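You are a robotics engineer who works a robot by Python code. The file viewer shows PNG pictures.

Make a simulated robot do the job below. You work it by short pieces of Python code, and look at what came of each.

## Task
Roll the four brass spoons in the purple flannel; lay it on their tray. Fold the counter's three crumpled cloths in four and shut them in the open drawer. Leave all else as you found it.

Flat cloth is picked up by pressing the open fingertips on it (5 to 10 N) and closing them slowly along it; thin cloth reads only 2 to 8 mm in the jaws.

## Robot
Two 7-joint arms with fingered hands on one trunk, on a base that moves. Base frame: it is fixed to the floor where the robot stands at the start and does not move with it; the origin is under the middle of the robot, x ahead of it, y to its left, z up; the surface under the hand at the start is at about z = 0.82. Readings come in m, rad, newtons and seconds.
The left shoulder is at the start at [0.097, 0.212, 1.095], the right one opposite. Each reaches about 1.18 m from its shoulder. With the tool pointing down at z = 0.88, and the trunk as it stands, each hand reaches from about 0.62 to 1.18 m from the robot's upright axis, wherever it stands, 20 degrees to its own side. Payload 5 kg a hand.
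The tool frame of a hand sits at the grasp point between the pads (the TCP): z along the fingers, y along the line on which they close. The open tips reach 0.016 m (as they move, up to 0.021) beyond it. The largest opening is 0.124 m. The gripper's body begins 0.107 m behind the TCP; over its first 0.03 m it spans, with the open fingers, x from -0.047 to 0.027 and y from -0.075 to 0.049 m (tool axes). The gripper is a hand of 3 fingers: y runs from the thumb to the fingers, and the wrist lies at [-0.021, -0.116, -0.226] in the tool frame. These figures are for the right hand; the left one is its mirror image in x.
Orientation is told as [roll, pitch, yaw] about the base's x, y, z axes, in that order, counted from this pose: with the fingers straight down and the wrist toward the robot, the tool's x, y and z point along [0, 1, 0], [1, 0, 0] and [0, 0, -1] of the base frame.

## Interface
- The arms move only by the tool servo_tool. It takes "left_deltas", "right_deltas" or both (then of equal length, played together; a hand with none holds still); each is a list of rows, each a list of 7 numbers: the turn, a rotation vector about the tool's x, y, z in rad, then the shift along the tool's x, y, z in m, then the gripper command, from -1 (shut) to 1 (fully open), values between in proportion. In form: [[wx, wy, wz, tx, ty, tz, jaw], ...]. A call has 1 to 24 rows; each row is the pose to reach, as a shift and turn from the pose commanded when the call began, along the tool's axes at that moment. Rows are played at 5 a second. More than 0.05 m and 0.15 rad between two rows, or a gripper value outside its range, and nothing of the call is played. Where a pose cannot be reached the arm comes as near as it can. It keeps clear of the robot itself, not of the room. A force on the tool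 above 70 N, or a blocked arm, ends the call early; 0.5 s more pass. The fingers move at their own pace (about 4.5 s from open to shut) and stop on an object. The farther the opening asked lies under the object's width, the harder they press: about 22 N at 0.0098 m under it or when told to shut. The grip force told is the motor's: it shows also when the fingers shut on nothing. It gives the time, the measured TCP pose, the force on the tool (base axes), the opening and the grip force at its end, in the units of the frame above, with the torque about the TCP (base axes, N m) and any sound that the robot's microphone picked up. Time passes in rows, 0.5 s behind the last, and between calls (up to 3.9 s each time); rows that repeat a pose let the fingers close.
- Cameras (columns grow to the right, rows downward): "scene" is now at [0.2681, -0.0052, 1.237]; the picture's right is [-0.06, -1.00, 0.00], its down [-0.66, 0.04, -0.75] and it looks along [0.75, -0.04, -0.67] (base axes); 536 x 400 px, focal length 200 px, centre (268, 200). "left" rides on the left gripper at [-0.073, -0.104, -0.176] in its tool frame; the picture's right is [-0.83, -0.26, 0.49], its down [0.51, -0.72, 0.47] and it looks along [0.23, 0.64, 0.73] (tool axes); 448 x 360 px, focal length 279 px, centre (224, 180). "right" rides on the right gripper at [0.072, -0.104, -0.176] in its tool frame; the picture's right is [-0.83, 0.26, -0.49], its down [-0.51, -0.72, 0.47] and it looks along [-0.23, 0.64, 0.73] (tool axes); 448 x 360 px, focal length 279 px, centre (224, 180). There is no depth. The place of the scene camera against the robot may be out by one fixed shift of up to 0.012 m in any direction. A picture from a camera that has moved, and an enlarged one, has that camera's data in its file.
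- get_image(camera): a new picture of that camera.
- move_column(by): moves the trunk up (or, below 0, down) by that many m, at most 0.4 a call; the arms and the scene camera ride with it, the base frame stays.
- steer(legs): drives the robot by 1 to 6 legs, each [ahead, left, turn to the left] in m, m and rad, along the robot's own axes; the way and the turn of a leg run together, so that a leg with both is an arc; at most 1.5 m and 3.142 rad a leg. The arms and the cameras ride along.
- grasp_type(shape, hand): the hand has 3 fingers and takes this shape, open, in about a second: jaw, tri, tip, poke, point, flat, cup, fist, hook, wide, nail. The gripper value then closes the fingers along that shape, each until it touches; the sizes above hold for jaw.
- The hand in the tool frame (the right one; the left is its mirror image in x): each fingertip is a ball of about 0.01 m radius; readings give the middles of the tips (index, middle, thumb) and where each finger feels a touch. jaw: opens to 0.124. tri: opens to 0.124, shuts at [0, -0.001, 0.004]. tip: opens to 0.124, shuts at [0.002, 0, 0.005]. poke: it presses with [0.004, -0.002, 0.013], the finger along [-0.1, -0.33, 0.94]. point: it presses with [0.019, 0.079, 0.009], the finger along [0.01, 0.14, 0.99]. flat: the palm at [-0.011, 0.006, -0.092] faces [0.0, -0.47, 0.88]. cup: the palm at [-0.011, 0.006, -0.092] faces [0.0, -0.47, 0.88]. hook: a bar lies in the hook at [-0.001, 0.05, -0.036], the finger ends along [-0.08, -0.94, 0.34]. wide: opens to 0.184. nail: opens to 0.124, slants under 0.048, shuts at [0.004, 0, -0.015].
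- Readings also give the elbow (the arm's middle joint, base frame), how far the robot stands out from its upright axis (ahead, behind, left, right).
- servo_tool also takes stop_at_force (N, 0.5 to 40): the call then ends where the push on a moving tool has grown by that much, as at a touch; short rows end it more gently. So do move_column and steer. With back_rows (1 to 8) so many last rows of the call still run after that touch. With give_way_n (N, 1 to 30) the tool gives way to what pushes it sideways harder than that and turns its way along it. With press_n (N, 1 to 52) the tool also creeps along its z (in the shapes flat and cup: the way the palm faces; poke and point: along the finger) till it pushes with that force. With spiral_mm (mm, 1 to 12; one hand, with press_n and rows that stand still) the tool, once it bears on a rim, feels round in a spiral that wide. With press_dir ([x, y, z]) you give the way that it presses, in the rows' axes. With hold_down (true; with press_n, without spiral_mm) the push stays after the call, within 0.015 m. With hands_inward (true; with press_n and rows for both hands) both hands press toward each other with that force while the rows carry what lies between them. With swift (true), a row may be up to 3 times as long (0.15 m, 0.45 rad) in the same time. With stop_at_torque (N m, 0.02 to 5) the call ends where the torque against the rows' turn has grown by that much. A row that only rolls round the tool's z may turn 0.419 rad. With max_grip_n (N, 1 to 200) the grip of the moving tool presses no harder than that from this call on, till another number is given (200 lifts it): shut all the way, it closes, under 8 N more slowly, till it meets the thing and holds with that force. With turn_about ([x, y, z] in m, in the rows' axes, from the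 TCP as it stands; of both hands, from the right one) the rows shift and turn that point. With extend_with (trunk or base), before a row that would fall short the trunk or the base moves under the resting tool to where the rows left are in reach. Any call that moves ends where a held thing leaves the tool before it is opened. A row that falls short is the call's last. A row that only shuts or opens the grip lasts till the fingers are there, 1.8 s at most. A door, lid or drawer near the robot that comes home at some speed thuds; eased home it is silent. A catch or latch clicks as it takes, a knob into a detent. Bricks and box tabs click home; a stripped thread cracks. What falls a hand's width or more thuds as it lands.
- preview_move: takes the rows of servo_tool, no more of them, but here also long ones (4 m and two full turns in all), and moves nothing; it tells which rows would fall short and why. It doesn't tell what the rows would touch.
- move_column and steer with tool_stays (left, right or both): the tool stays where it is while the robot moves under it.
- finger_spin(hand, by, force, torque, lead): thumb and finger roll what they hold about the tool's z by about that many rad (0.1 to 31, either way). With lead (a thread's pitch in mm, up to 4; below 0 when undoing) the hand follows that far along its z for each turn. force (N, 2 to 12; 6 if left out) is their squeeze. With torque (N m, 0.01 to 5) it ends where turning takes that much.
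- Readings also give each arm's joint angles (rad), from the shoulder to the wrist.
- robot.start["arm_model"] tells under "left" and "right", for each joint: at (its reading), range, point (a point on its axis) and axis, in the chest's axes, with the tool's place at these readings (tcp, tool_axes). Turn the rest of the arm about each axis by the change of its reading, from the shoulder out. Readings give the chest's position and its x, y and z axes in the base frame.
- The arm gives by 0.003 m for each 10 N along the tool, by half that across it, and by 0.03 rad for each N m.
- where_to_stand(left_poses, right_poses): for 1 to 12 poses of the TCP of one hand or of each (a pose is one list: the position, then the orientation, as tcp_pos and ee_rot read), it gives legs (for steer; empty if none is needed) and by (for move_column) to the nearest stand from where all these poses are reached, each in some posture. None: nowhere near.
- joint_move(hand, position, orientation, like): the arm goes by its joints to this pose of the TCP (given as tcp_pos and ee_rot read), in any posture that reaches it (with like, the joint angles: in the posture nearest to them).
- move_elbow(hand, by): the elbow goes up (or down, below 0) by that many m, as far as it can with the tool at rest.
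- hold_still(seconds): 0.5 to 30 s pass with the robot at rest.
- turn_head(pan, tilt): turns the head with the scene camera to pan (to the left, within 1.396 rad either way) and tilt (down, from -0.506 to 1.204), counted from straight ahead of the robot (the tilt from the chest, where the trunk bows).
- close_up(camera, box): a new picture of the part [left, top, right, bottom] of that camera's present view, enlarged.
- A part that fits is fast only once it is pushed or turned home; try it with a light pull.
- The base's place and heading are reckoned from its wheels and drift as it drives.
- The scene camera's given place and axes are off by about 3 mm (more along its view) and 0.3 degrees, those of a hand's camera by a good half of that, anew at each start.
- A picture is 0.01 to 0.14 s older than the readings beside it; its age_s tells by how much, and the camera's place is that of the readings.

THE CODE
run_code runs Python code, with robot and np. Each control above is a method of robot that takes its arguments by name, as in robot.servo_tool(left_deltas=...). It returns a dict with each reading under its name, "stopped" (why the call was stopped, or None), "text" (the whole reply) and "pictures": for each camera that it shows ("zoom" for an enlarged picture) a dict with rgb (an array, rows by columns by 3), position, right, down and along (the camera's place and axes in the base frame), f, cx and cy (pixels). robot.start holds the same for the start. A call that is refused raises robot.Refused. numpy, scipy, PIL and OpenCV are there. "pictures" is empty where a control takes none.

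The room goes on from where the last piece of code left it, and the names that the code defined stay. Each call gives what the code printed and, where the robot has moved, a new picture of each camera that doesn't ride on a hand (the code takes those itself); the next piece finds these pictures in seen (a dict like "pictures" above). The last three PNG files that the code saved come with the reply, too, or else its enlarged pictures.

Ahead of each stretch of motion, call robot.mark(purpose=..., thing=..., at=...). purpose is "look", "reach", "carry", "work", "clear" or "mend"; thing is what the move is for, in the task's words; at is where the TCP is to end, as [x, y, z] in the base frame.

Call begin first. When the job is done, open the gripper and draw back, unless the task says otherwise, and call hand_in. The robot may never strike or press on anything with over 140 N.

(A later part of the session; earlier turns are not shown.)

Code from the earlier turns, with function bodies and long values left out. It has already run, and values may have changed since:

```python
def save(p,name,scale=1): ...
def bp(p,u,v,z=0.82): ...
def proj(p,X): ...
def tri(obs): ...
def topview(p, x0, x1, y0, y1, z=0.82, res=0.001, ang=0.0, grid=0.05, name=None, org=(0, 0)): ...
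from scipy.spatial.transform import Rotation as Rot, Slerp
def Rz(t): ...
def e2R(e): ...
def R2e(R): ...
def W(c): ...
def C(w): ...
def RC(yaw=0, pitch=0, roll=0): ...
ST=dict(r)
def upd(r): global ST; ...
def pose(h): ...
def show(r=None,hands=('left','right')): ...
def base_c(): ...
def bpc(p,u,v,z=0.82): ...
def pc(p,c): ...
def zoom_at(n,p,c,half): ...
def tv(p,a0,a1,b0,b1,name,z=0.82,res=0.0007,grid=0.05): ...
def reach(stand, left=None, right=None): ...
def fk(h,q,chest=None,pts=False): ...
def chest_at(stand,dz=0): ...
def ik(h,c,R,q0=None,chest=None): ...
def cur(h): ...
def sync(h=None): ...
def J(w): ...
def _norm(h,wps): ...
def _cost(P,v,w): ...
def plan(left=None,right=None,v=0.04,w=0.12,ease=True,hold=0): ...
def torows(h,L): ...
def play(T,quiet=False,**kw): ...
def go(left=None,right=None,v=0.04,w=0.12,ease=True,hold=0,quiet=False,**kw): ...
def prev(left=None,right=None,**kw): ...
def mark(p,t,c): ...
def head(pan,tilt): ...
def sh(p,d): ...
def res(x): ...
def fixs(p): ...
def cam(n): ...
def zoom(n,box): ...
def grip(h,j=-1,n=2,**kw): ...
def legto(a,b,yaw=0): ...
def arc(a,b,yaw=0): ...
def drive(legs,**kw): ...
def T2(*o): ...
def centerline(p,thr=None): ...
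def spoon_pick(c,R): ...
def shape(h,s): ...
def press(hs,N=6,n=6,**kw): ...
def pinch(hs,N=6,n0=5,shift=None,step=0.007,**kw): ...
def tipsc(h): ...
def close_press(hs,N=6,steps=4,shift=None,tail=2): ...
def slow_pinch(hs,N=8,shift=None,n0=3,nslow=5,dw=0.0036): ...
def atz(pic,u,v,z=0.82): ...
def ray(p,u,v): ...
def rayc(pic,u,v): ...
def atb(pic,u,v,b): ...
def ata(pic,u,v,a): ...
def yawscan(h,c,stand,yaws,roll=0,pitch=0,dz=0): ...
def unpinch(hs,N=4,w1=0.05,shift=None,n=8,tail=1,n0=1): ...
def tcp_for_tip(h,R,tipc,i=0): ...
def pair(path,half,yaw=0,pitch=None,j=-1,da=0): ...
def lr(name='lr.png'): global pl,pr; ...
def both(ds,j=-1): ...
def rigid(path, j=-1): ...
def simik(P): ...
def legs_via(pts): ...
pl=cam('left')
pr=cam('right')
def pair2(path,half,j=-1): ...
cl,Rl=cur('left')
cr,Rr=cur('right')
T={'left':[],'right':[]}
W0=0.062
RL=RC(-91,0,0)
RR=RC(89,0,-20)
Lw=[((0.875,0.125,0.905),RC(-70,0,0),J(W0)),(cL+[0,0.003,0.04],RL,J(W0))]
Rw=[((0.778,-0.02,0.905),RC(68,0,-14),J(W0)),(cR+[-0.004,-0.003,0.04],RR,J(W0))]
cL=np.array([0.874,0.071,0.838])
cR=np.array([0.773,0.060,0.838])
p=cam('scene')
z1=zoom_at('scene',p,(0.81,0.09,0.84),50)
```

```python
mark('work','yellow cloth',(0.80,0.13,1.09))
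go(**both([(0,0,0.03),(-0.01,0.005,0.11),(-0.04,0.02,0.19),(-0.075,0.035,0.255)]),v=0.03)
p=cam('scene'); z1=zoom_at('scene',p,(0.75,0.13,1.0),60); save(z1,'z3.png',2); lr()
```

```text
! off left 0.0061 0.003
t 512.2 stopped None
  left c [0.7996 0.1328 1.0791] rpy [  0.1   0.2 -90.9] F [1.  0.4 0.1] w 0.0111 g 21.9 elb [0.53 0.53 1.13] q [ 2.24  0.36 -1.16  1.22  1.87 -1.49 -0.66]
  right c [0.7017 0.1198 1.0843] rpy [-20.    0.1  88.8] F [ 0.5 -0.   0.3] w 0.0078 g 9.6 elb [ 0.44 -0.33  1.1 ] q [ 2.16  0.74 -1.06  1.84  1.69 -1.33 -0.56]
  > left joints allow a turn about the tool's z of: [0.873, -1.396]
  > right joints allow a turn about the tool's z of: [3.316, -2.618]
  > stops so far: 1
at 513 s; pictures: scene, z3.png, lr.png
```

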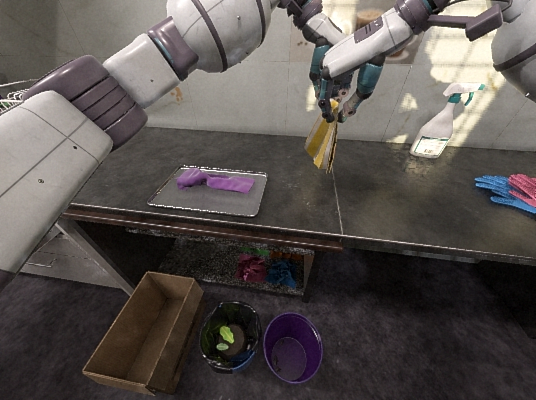

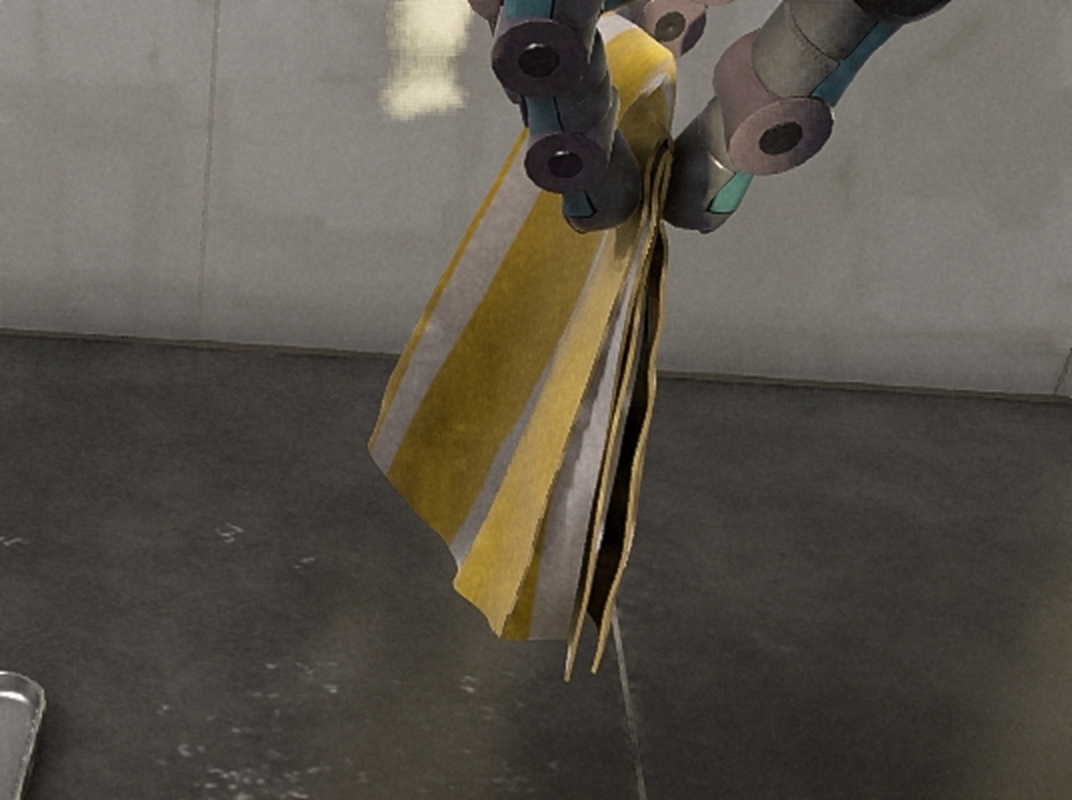

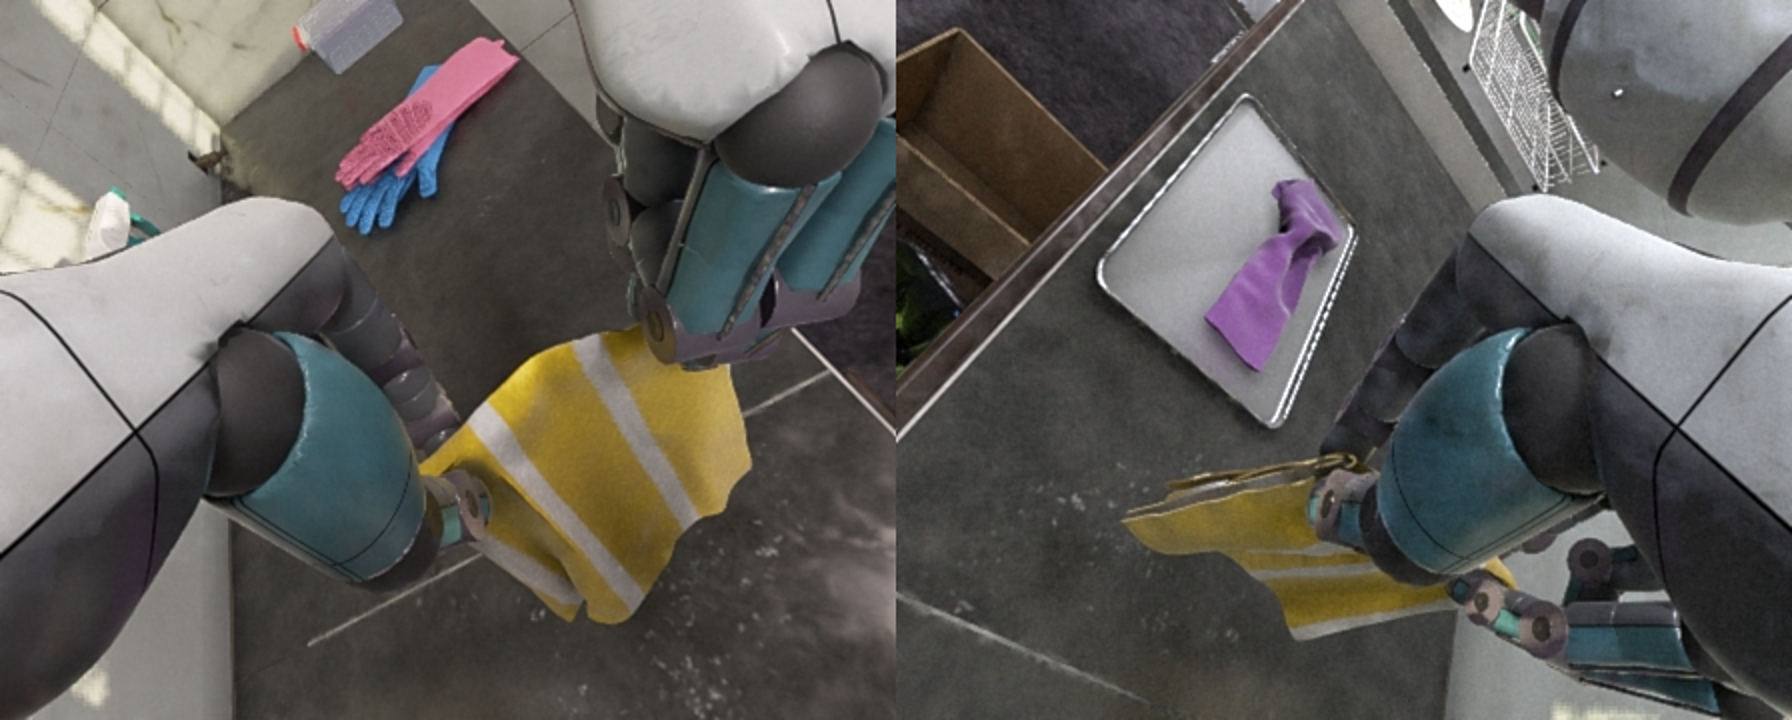

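```python
pathY=[(0.42,1.53,0.86,88,0),(0.44,1.53,0.80,88,0),(0.41,1.53,0.77,88,0),(0.36,1.53,0.74,88,3),(0.305,1.53,0.685,88,9),(0.26,1.53,0.65,88,15)]
P=rigid(pathY)
for st in [(-0.2,0.82,60),(-0.22,0.88,60),(-0.2,0.85,66)]:
    ch=chest_at(st); print(st)
    for h in P:
        q=np.array(ST[h+'_joint angles']); s=''
        for c,R,j in P[h]:
            q,e=ik(h,c,R,q,ch); X=fk(h,q,ch,True)[2]; s+=f" e{e:.3f} q4 {q[3]:.2f} {C(X[3]).round(2)}"
        print(' ',h,s)
```

```text
(-0.2, 0.82, 60)
  left  e0.000 q4 0.68 [-0.08  1.41  1.05] e0.000 q4 0.51 [-0.04  1.38  1.03] e0.000 q4 0.69 [-0.09  1.41  1.01] e0.000 q4 0.86 [-0.14  1.43  0.99] e0.000 q4 0.95 [-0.17  1.44  0.96] e0.000 q4 0.99 [-0.19  1.44  0.95]
  right  e0.000 q4 1.29 [0.47 0.97 0.99] e0.000 q4 1.23 [0.46 0.97 0.97] e0.000 q4 1.29 [0.46 0.97 0.95] e0.000 q4 1.36 [0.45 0.96 0.93] e0.000 q4 1.38 [0.43 0.96 0.89] e0.000 q4 1.37 [0.42 0.96 0.86]
(-0.22, 0.88, 60)
  left  e0.000 q4 0.86 [-0.1   1.48  1.05] e0.000 q4 0.73 [-0.08  1.45  1.02] e0.000 q4 0.87 [-0.12  1.47  1.  ] e0.000 q4 1.02 [-0.16  1.49  0.98] e0.000 q4 1.09 [-0.19  1.5   0.97] e0.000 q4 1.13 [-0.21  1.51  0.96]
  right  e0.000 q4 1.41 [0.46 0.97 0.99] e0.000 q4 1.35 [0.46 0.97 0.97] e0.000 q4 1.41 [0.46 0.97 0.95] e0.000 q4 1.49 [0.45 0.96 0.93] e0.000 q4 1.50 [0.44 0.96 0.9 ] e0.000 q4 1.50 [0.42 0.96 0.87]
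(-0.2, 0.85, 66)
  left  e0.000 q4 0.64 [-0.08  1.42  1.06] e0.000 q4 0.45 [-0.04  1.38  1.04] e0.000 q4 0.66 [-0.09  1.41  1.01] e0.000 q4 0.84 [-0.14  1.44  0.99] e0.000 q4 0.93 [-0.17  1.45  0.96] e0.000 q4 0.97 [-0.19  1.45  0.95]
  right  e0.000 q4 1.45 [0.49 0.97 0.99] e0.000 q4 1.39 [0.48 0.97 0.97] e0.000 q4 1.45 [0.48 0.96 0.96] e0.000 q4 1.52 [0.47 0.96 0.94] e0.000 q4 1.53 [0.46 0.96 0.91] e0.000 q4 1.52 [0.45 0.96 0.88]
at 513 s; pictures: none, as the robot has not moved
```

```python
mark('carry','yellow cloth',(0.3,1.55,1.08))
r=drive(legs_via([(-0.14,0.50,42),(-0.22,0.85,60)]))
p=cam('scene'); zD=zoom_at('scene',p,(0.36,1.38,0.68),140); save(zD,'zD.png',2); lr()
tv(zD,0.05,0.7,1.0,1.7,'tv.png',z=0.627,res=0.0008)
```

```text
t 519.7 stopped None
  left c [0.222  1.5523 1.0788] rpy [  0.    0.2 -29.8] F [-0.   0.6  0.3] w 0.0065 g 22.3 elb [-0.26  1.51  1.13] q [ 2.24  0.36 -1.16  1.21  1.87 -1.49 -0.66]
  right c [0.1852 1.4601 1.0839] rpy [-20.    0.1 149.9] F [ 0.   0.5 -0.1] w 0.0078 g 10.3 elb [0.45 1.01 1.1 ] q [ 2.16  0.74 -1.06  1.84  1.69 -1.32 -0.56]
  > stops so far: 1
base [-0.2285  0.8507  1.0576]
at 521 s; pictures: scene, zD.png, lr.png, tv.png
```

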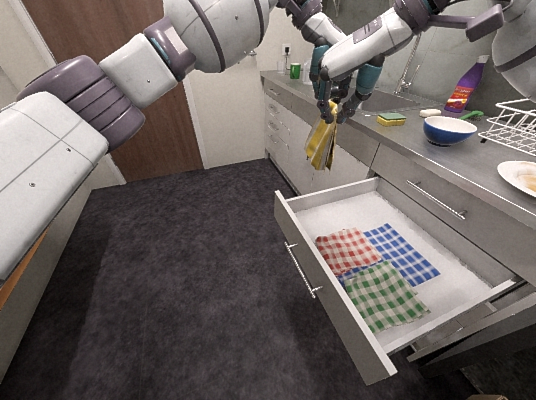

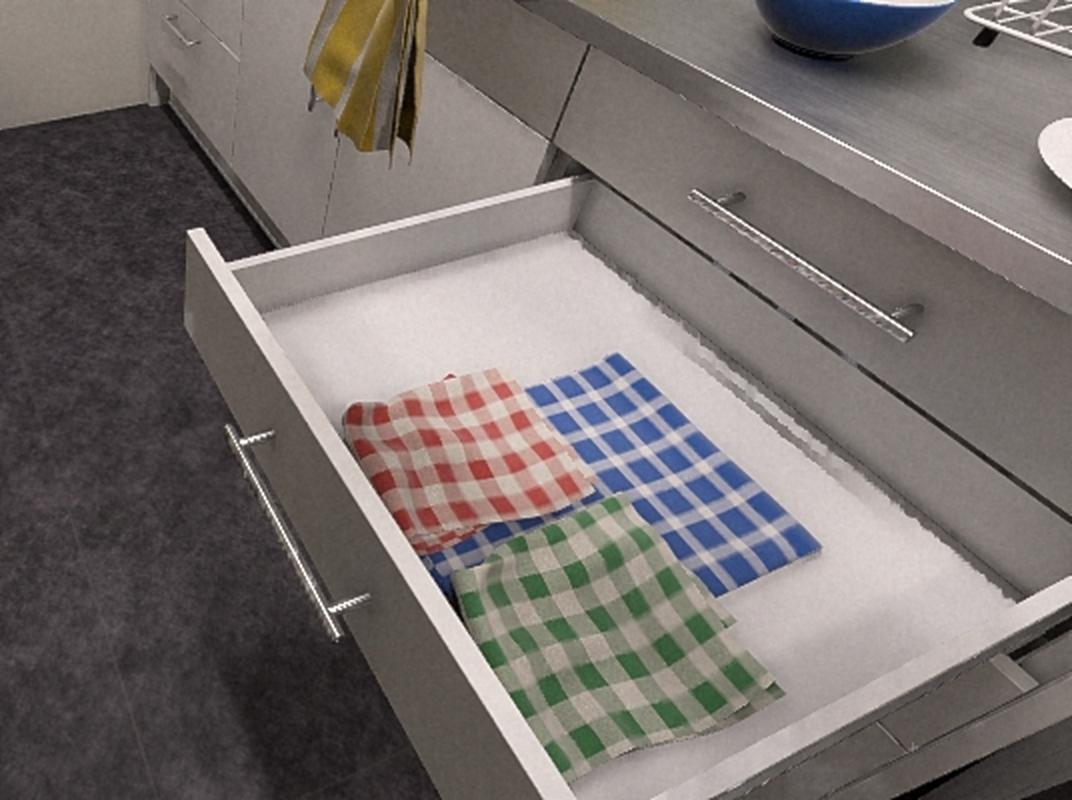

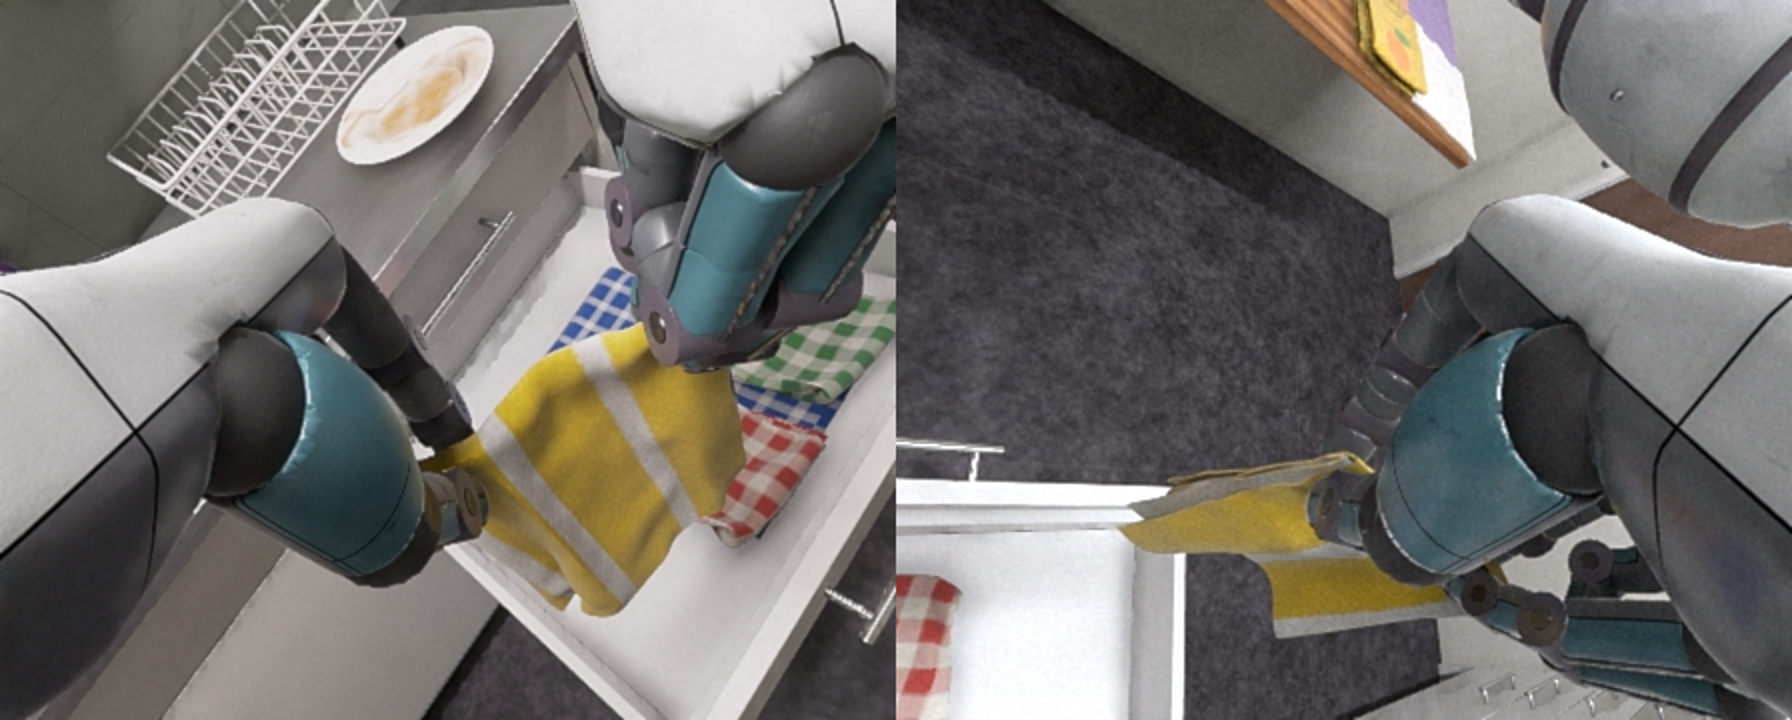

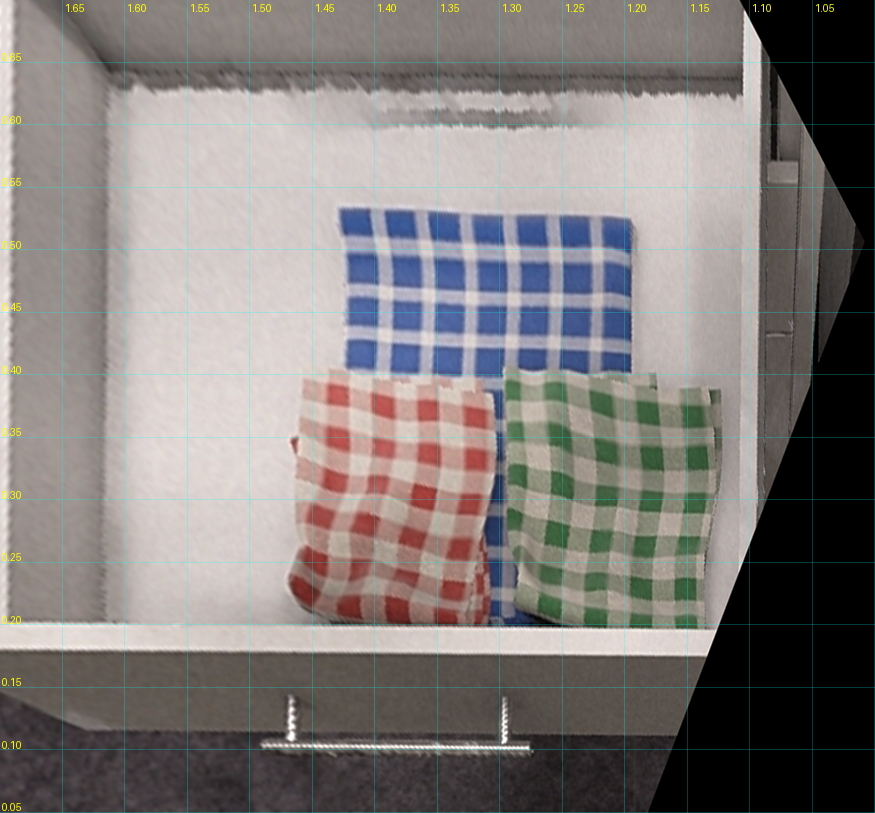

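```python
def leanleft(P,deg):
    out=[]
    for (c,R,j),d in zip(P['left'],deg):
        out.append((c,R@Rot.from_euler('y',np.radians(d)).as_matrix(),j))
    P['left']=out; return P
pathY=[(0.32,1.515,1.0,80,-2),(0.425,1.524,0.87,94,-8),(0.45,1.524,0.80,96,-8)]
P=rigid(pathY)
P0=leanleft(rigid(pathY),[2,5,5]); print(C(P0['left'][-1][1][:,2]))
if C(P0['left'][-1][1][:,2])[1]<0: P0=leanleft(rigid(pathY),[-2,-5,-5])
simik(P0); prev(**P0)
mark('carry','yellow cloth',(0.275,1.573,0.65))
go(**P0,v=0.035)
p=cam('scene'); save(zoom_at('scene',p,(0.42,1.5,0.72),90),'z0.png',2); lr()
```

```text
[ 0.1369  0.1017 -0.9853]
left [0.329 1.564 0.997] e0.000 elb [-0.19  1.49  1.1 ] wr [0.22 1.61 1.22] zdir [ 0.04  0.03 -1.  ]
left [0.422 1.574 0.867] e0.000 elb [-0.15  1.47  1.03] wr [0.28 1.58 1.08] zdir [ 0.14  0.1  -0.99]
left [0.445 1.573 0.797] e0.000 elb [-0.12  1.45  1.  ] wr [0.3  1.58 1.01] zdir [ 0.14  0.1  -0.99]
right [0.311 1.466 1.003] e0.000 elb [0.46 0.98 1.05] wr [0.4  1.38 1.23] zdir [ 0.14  0.32 -0.94]
right [0.428 1.474 0.873] e0.000 elb [0.46 0.98 1.01] wr [0.51 1.41 1.1 ] zdir [ 0.16  0.35 -0.92]
right [0.455 1.475 0.803] e0.000 elb [0.45 0.98 0.98] wr [0.54 1.41 1.03] zdir [ 0.15  0.36 -0.92]
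12 rows: every row is in reach
left fingertips at the last pose, as now bent (base frame): [[0.932, 1.339, 0.794], [0.915, 1.357, 0.869], [0.916, 1.352, 0.795]]
right fingertips at the last pose, as now bent (base frame): [[0.893, 1.253, 0.796], [0.891, 1.241, 0.873], [0.913, 1.248, 0.801]]
t 524.6 stopped None
  left c [0.4454 1.5732 0.7984] rpy [ 6.2 -7.6 -2.3] F [-0.3  0.4  0.6] w 0.0034 g 22.2 elb [-0.12  1.45  1.  ] q [ 2.    0.06 -1.37  0.92  1.43 -0.82 -0.34]
  right c [0.4549 1.4747 0.8025] rpy [-21.    8.1 177.5] F [0.3 0.2 0.5] w 0.0037 g 10.0 elb [0.45 0.98 0.98] q [ 1.85  0.78 -1.09  1.25  1.81 -1.44 -1.79]
  > left joints allow a turn about the tool's z of: [0.524, -1.396]
  > right joints allow a turn about the tool's z of: [4.363, -1.571]
  > stops so far: 1
at 526 s; pictures: scene, z0.png, lr.png
```

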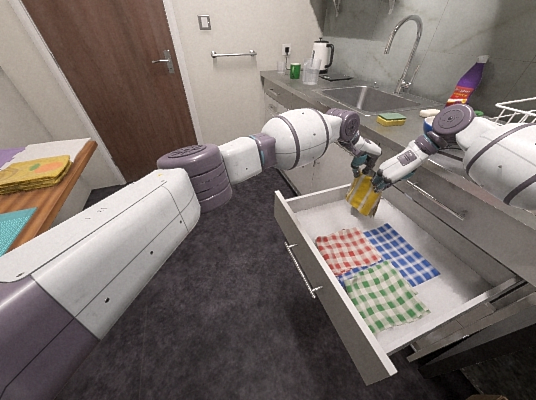

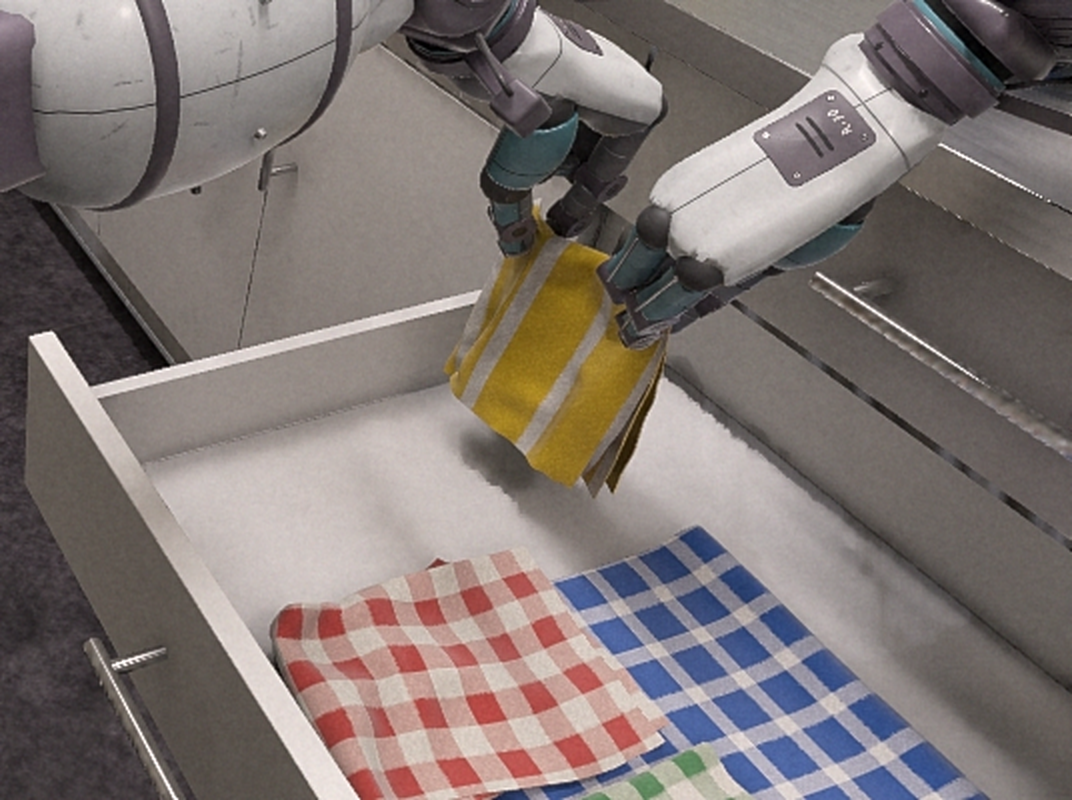

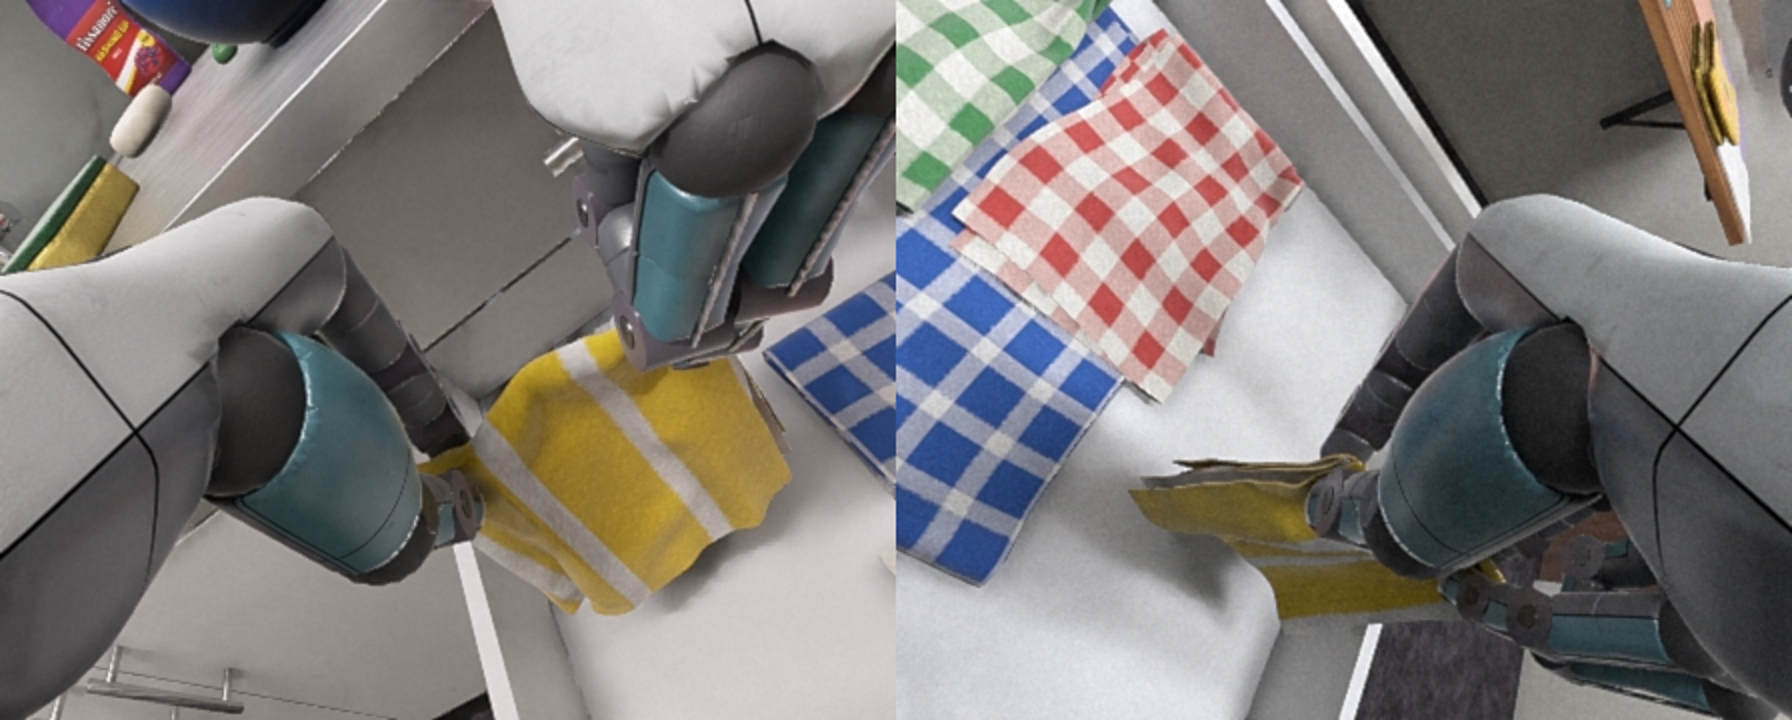

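```python
print('wall inner top',atz(pl,484,590,0.70),atz(pl,517,719,0.70),'floor line',atz(pl,567,650,0.622))
pathY=[(0.42,1.524,0.77,95.5,0),(0.375,1.524,0.742,95.5,5),(0.32,1.524,0.69,95.5,14),(0.272,1.524,0.648,95.5,22)]
P=rigid(pathY); simik(P)
go(**P,v=0.02)
p=cam('scene'); save(zoom_at('scene',p,(0.32,1.5,0.66),80),'z0.png',2); lr()
```

```text
wall inner top [0.451 1.624 0.7  ] [0.391 1.625 0.7  ] floor line [0.435 1.624 0.622]
left [0.415 1.573 0.768] e0.000 elb [-0.16  1.46  0.99] wr [0.27 1.58 0.98] zdir [ 0.14  0.1  -0.99]
left [0.37  1.573 0.74 ] e0.000 elb [-0.19  1.47  0.98] wr [0.24 1.58 0.96] zdir [ 0.05  0.09 -0.99]
left [0.315 1.573 0.688] e0.000 elb [-0.2   1.48  0.97] wr [0.22 1.58 0.93] zdir [-0.11  0.08 -0.99]
left [0.266 1.573 0.646] e0.000 elb [-0.21  1.48  0.96] wr [0.21 1.58 0.89] zdir [-0.24  0.07 -0.97]
right [0.425 1.475 0.772] e0.000 elb [0.45 0.97 0.97] wr [0.51 1.41 1.  ] zdir [ 0.15  0.35 -0.92]
right [0.38  1.475 0.744] e0.000 elb [0.44 0.97 0.95] wr [0.48 1.41 0.97] zdir [ 0.07  0.34 -0.94]
right [0.325 1.475 0.692] e0.000 elb [0.43 0.97 0.91] wr [0.46 1.42 0.9 ] zdir [-0.08  0.33 -0.94]
right [0.278 1.475 0.65 ] e0.000 elb [0.41 0.98 0.88] wr [0.44 1.42 0.84] zdir [-0.21  0.32 -0.92]
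t 530.9 stopped None
  left c [0.2662 1.5724 0.6452] rpy [ 3.  14.1 -2.3] F [0.2 0.6 0. ] w 0.0032 g 21.8 elb [-0.22  1.48  0.96] q [ 1.92  0.26 -1.53  1.14  1.38 -1.03 -0.24]
  right c [0.2766 1.475  0.6507] rpy [-18.4 -13.9 177.4] F [0.1 0.3 0.5] w 0.0027 g 10.1 elb [0.41 0.98 0.88] q [ 1.56  0.69 -1.06  1.32  2.01 -1.25 -1.78]
  > left joints allow a turn about the tool's z of: [0.873, -1.396]
  > right joints allow a turn about the tool's z of: [1.047, -1.745]
  > stops so far: 1
at 532 s; pictures: scene, z0.png, lr.png
```

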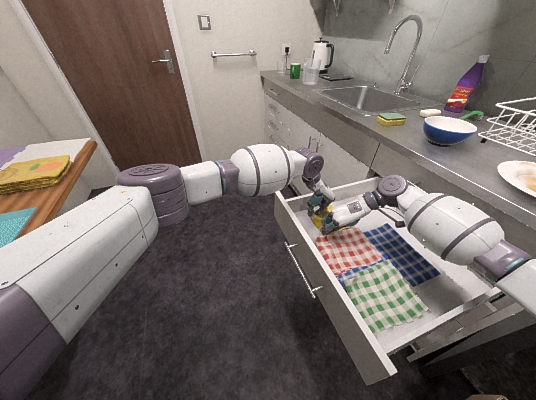

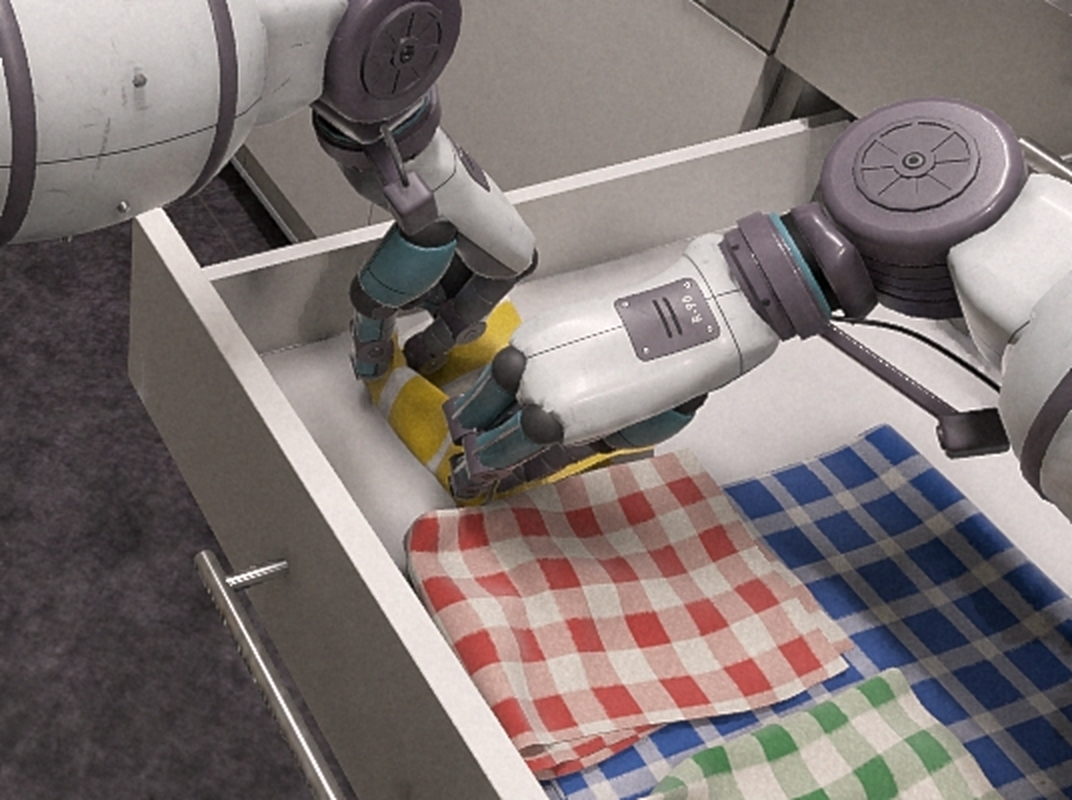

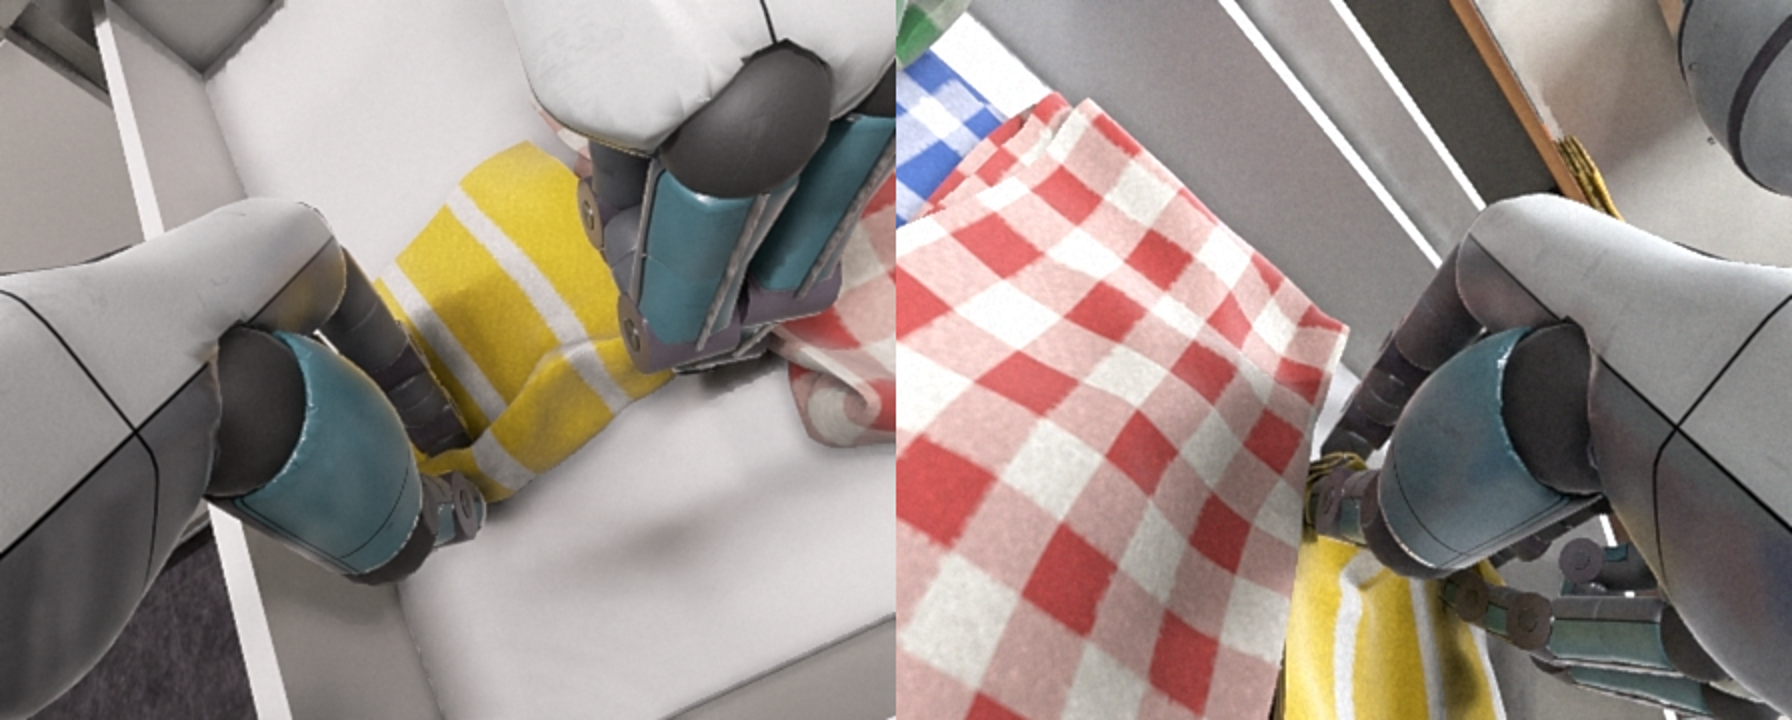

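```python
mark('clear','yellow cloth',(0.09,1.47,0.92))
cl,Rl=cur('left'); cr,Rr=cur('right')
T={'left':[],'right':[]}
for k in range(1,6):
    d=np.array([-0.004*k,0,0.001*k]); j=J(0.006+0.0055*k)
    T['left'].append((cl+d,Rl,j)); T['right'].append((cr+d+[0,0,0.001*k],Rr,j))
play(T,quiet=True)
go(left=[(cl+[-0.026,0,0.04],Rl,J(0.038)),(cl+[-0.03,-0.003,0.14],RC(3,6,0),J(0.035)),((0.08,1.50,0.91),RC(20,-10,0),J(0.02))],
   right=[(cr+[-0.024,0,0.045],Rr,J(0.04)),(cr+[-0.015,-0.01,0.145],RC(166,-8,-16),J(0.05)),((0.33,1.20,1.02),RC(105,0,-2),J(0.07))],v=0.04)
p=cam('scene'); zD=zoom_at('scene',p,(0.30,1.40,0.64),85); save(zD,'z1.png',2); lr()
tv(zD,0.12,0.6,1.08,1.66,'tv.png',z=0.63,res=0.0006)
```

```text
t 536.7 stopped None
  left c [0.0804 1.4998 0.9097] rpy [  0.3 -10.3  19.7] F [-0.3  0.5  0.4] w 0.0206 g 0.0 elb [-0.51  1.49  1.05] q [ 2.03  0.9  -1.33  2.11  1.11 -1.    0.58]
  right c [0.3305 1.2023 1.0215] rpy [ -1.8  -0.1 105.3] F [0.2 0.2 0.3] w 0.0704 g 0.0 elb [0.46 0.69 1.09] q [ 1.98  1.42 -0.95  2.21  1.75 -1.26  0.02]
  > left joints allow a turn about the tool's z of: [3.491, -2.269]
  > right joints allow a turn about the tool's z of: [2.269, -2.967]
  > stops so far: 1
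at 537 s; pictures: scene, z1.png, lr.png, tv.png
```

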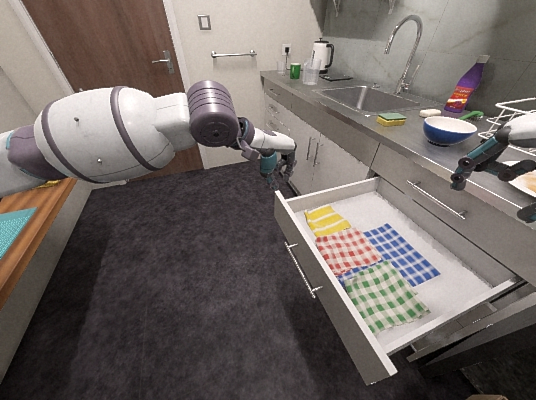

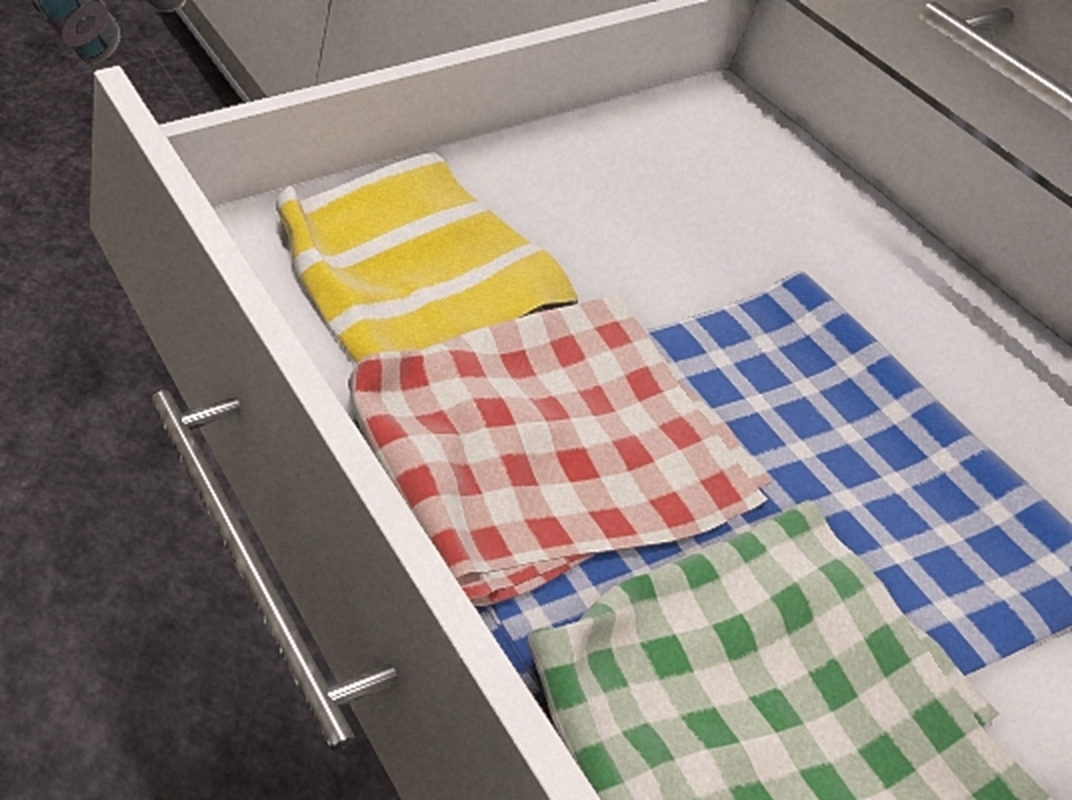

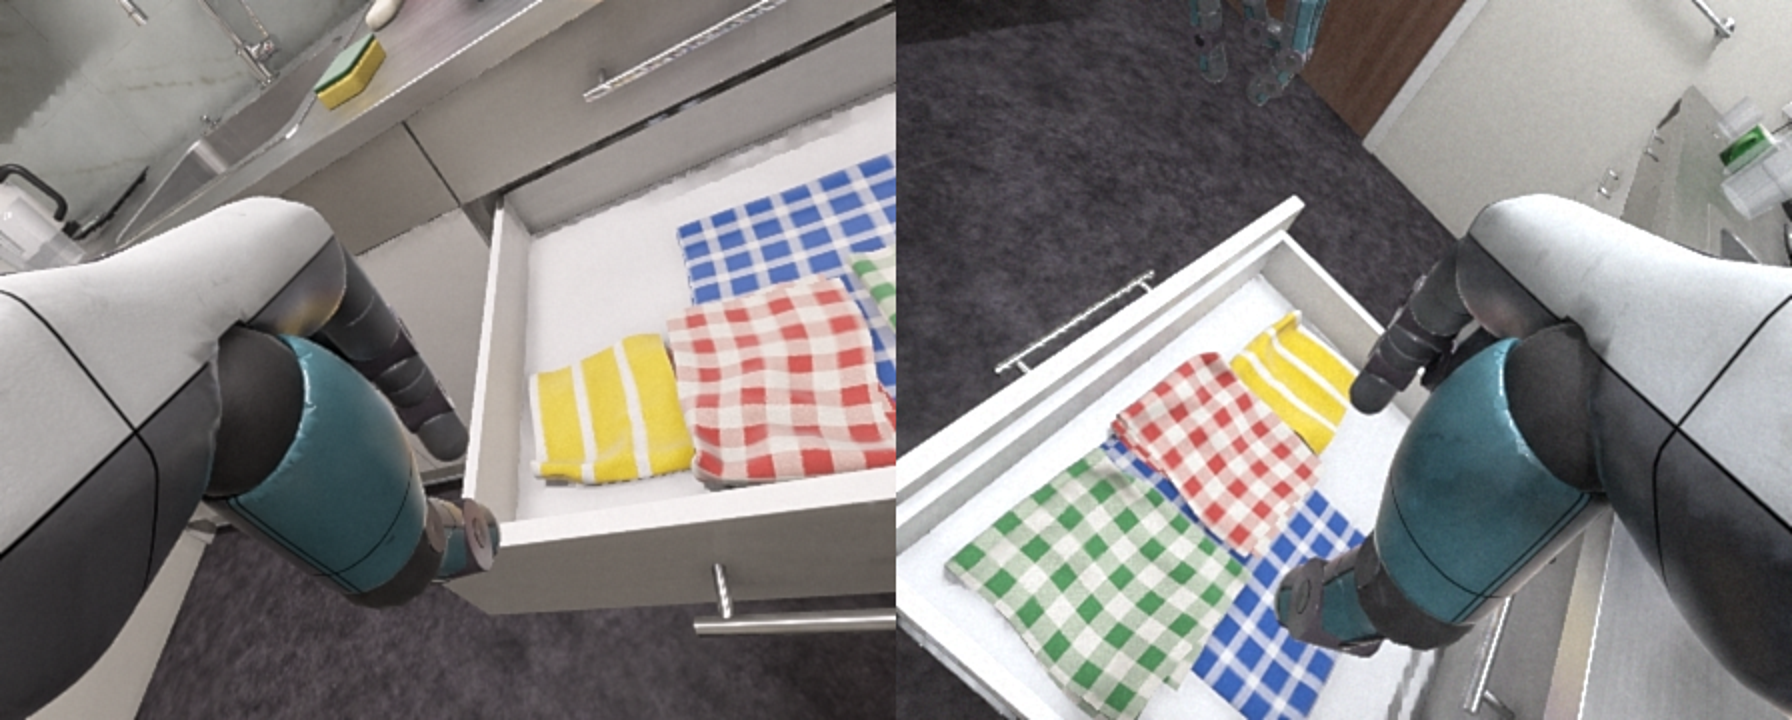

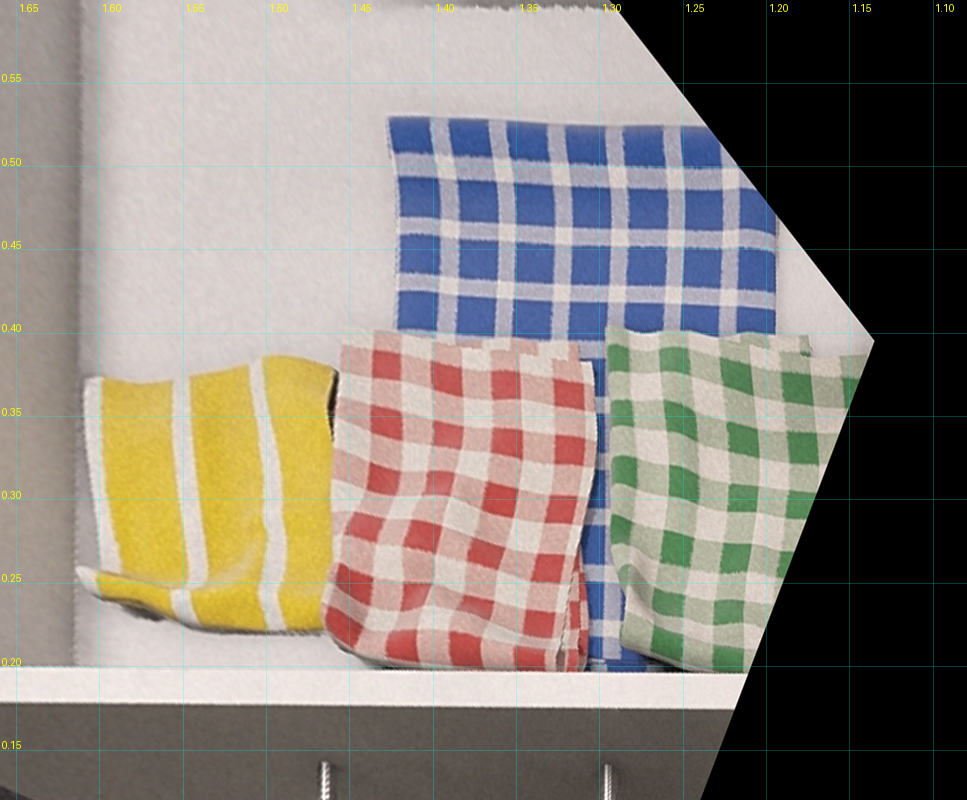

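```python
z1=zoom_at('right',pr,(0.32,1.52,0.635),45); save(z1,'z1.png',2)
z2=zoom_at('left',pl,(0.30,1.53,0.635),55); save(z2,'z2.png',2)
z3=zoom_at('scene',p,(0.31,1.53,0.635),30); save(z3,'z3.png',2)
print(T2((zD,289,187),(pl,534,464)), T2((zD,548,252),(pl,640,335)))
print('front top near corner / far corner',T2((zD,93,70),(pr,1294-896,196)))
print('handle',T2((zD,160,395),(pr,1153-896,273)),T2((zD,342,742),(pr,997-896,372)))
```

```text
(array([0.2387, 1.5867, 0.662 ]), [array([ 0.1, -0.1]), array([0. , 0.1])]) (array([0.3628, 1.4809, 0.6568]), [array([-0.8,  1. ]), array([-0.4, -0.8])])
front top near corner / far corner (array([0.1399, 1.6881, 0.7142]), [array([-0.2, -1.2]), array([-0.5,  0.4])])
handle (array([0.0998, 1.4848, 0.6401]), [array([-0.8, -3.7]), array([-1.5,  1.1])]) (array([0.0976, 1.2779, 0.6377]), [array([-1.9, -5.4]), array([-2.3,  1.6])])
at 537 s; pictures: z1.png, z2.png, z3.png
```

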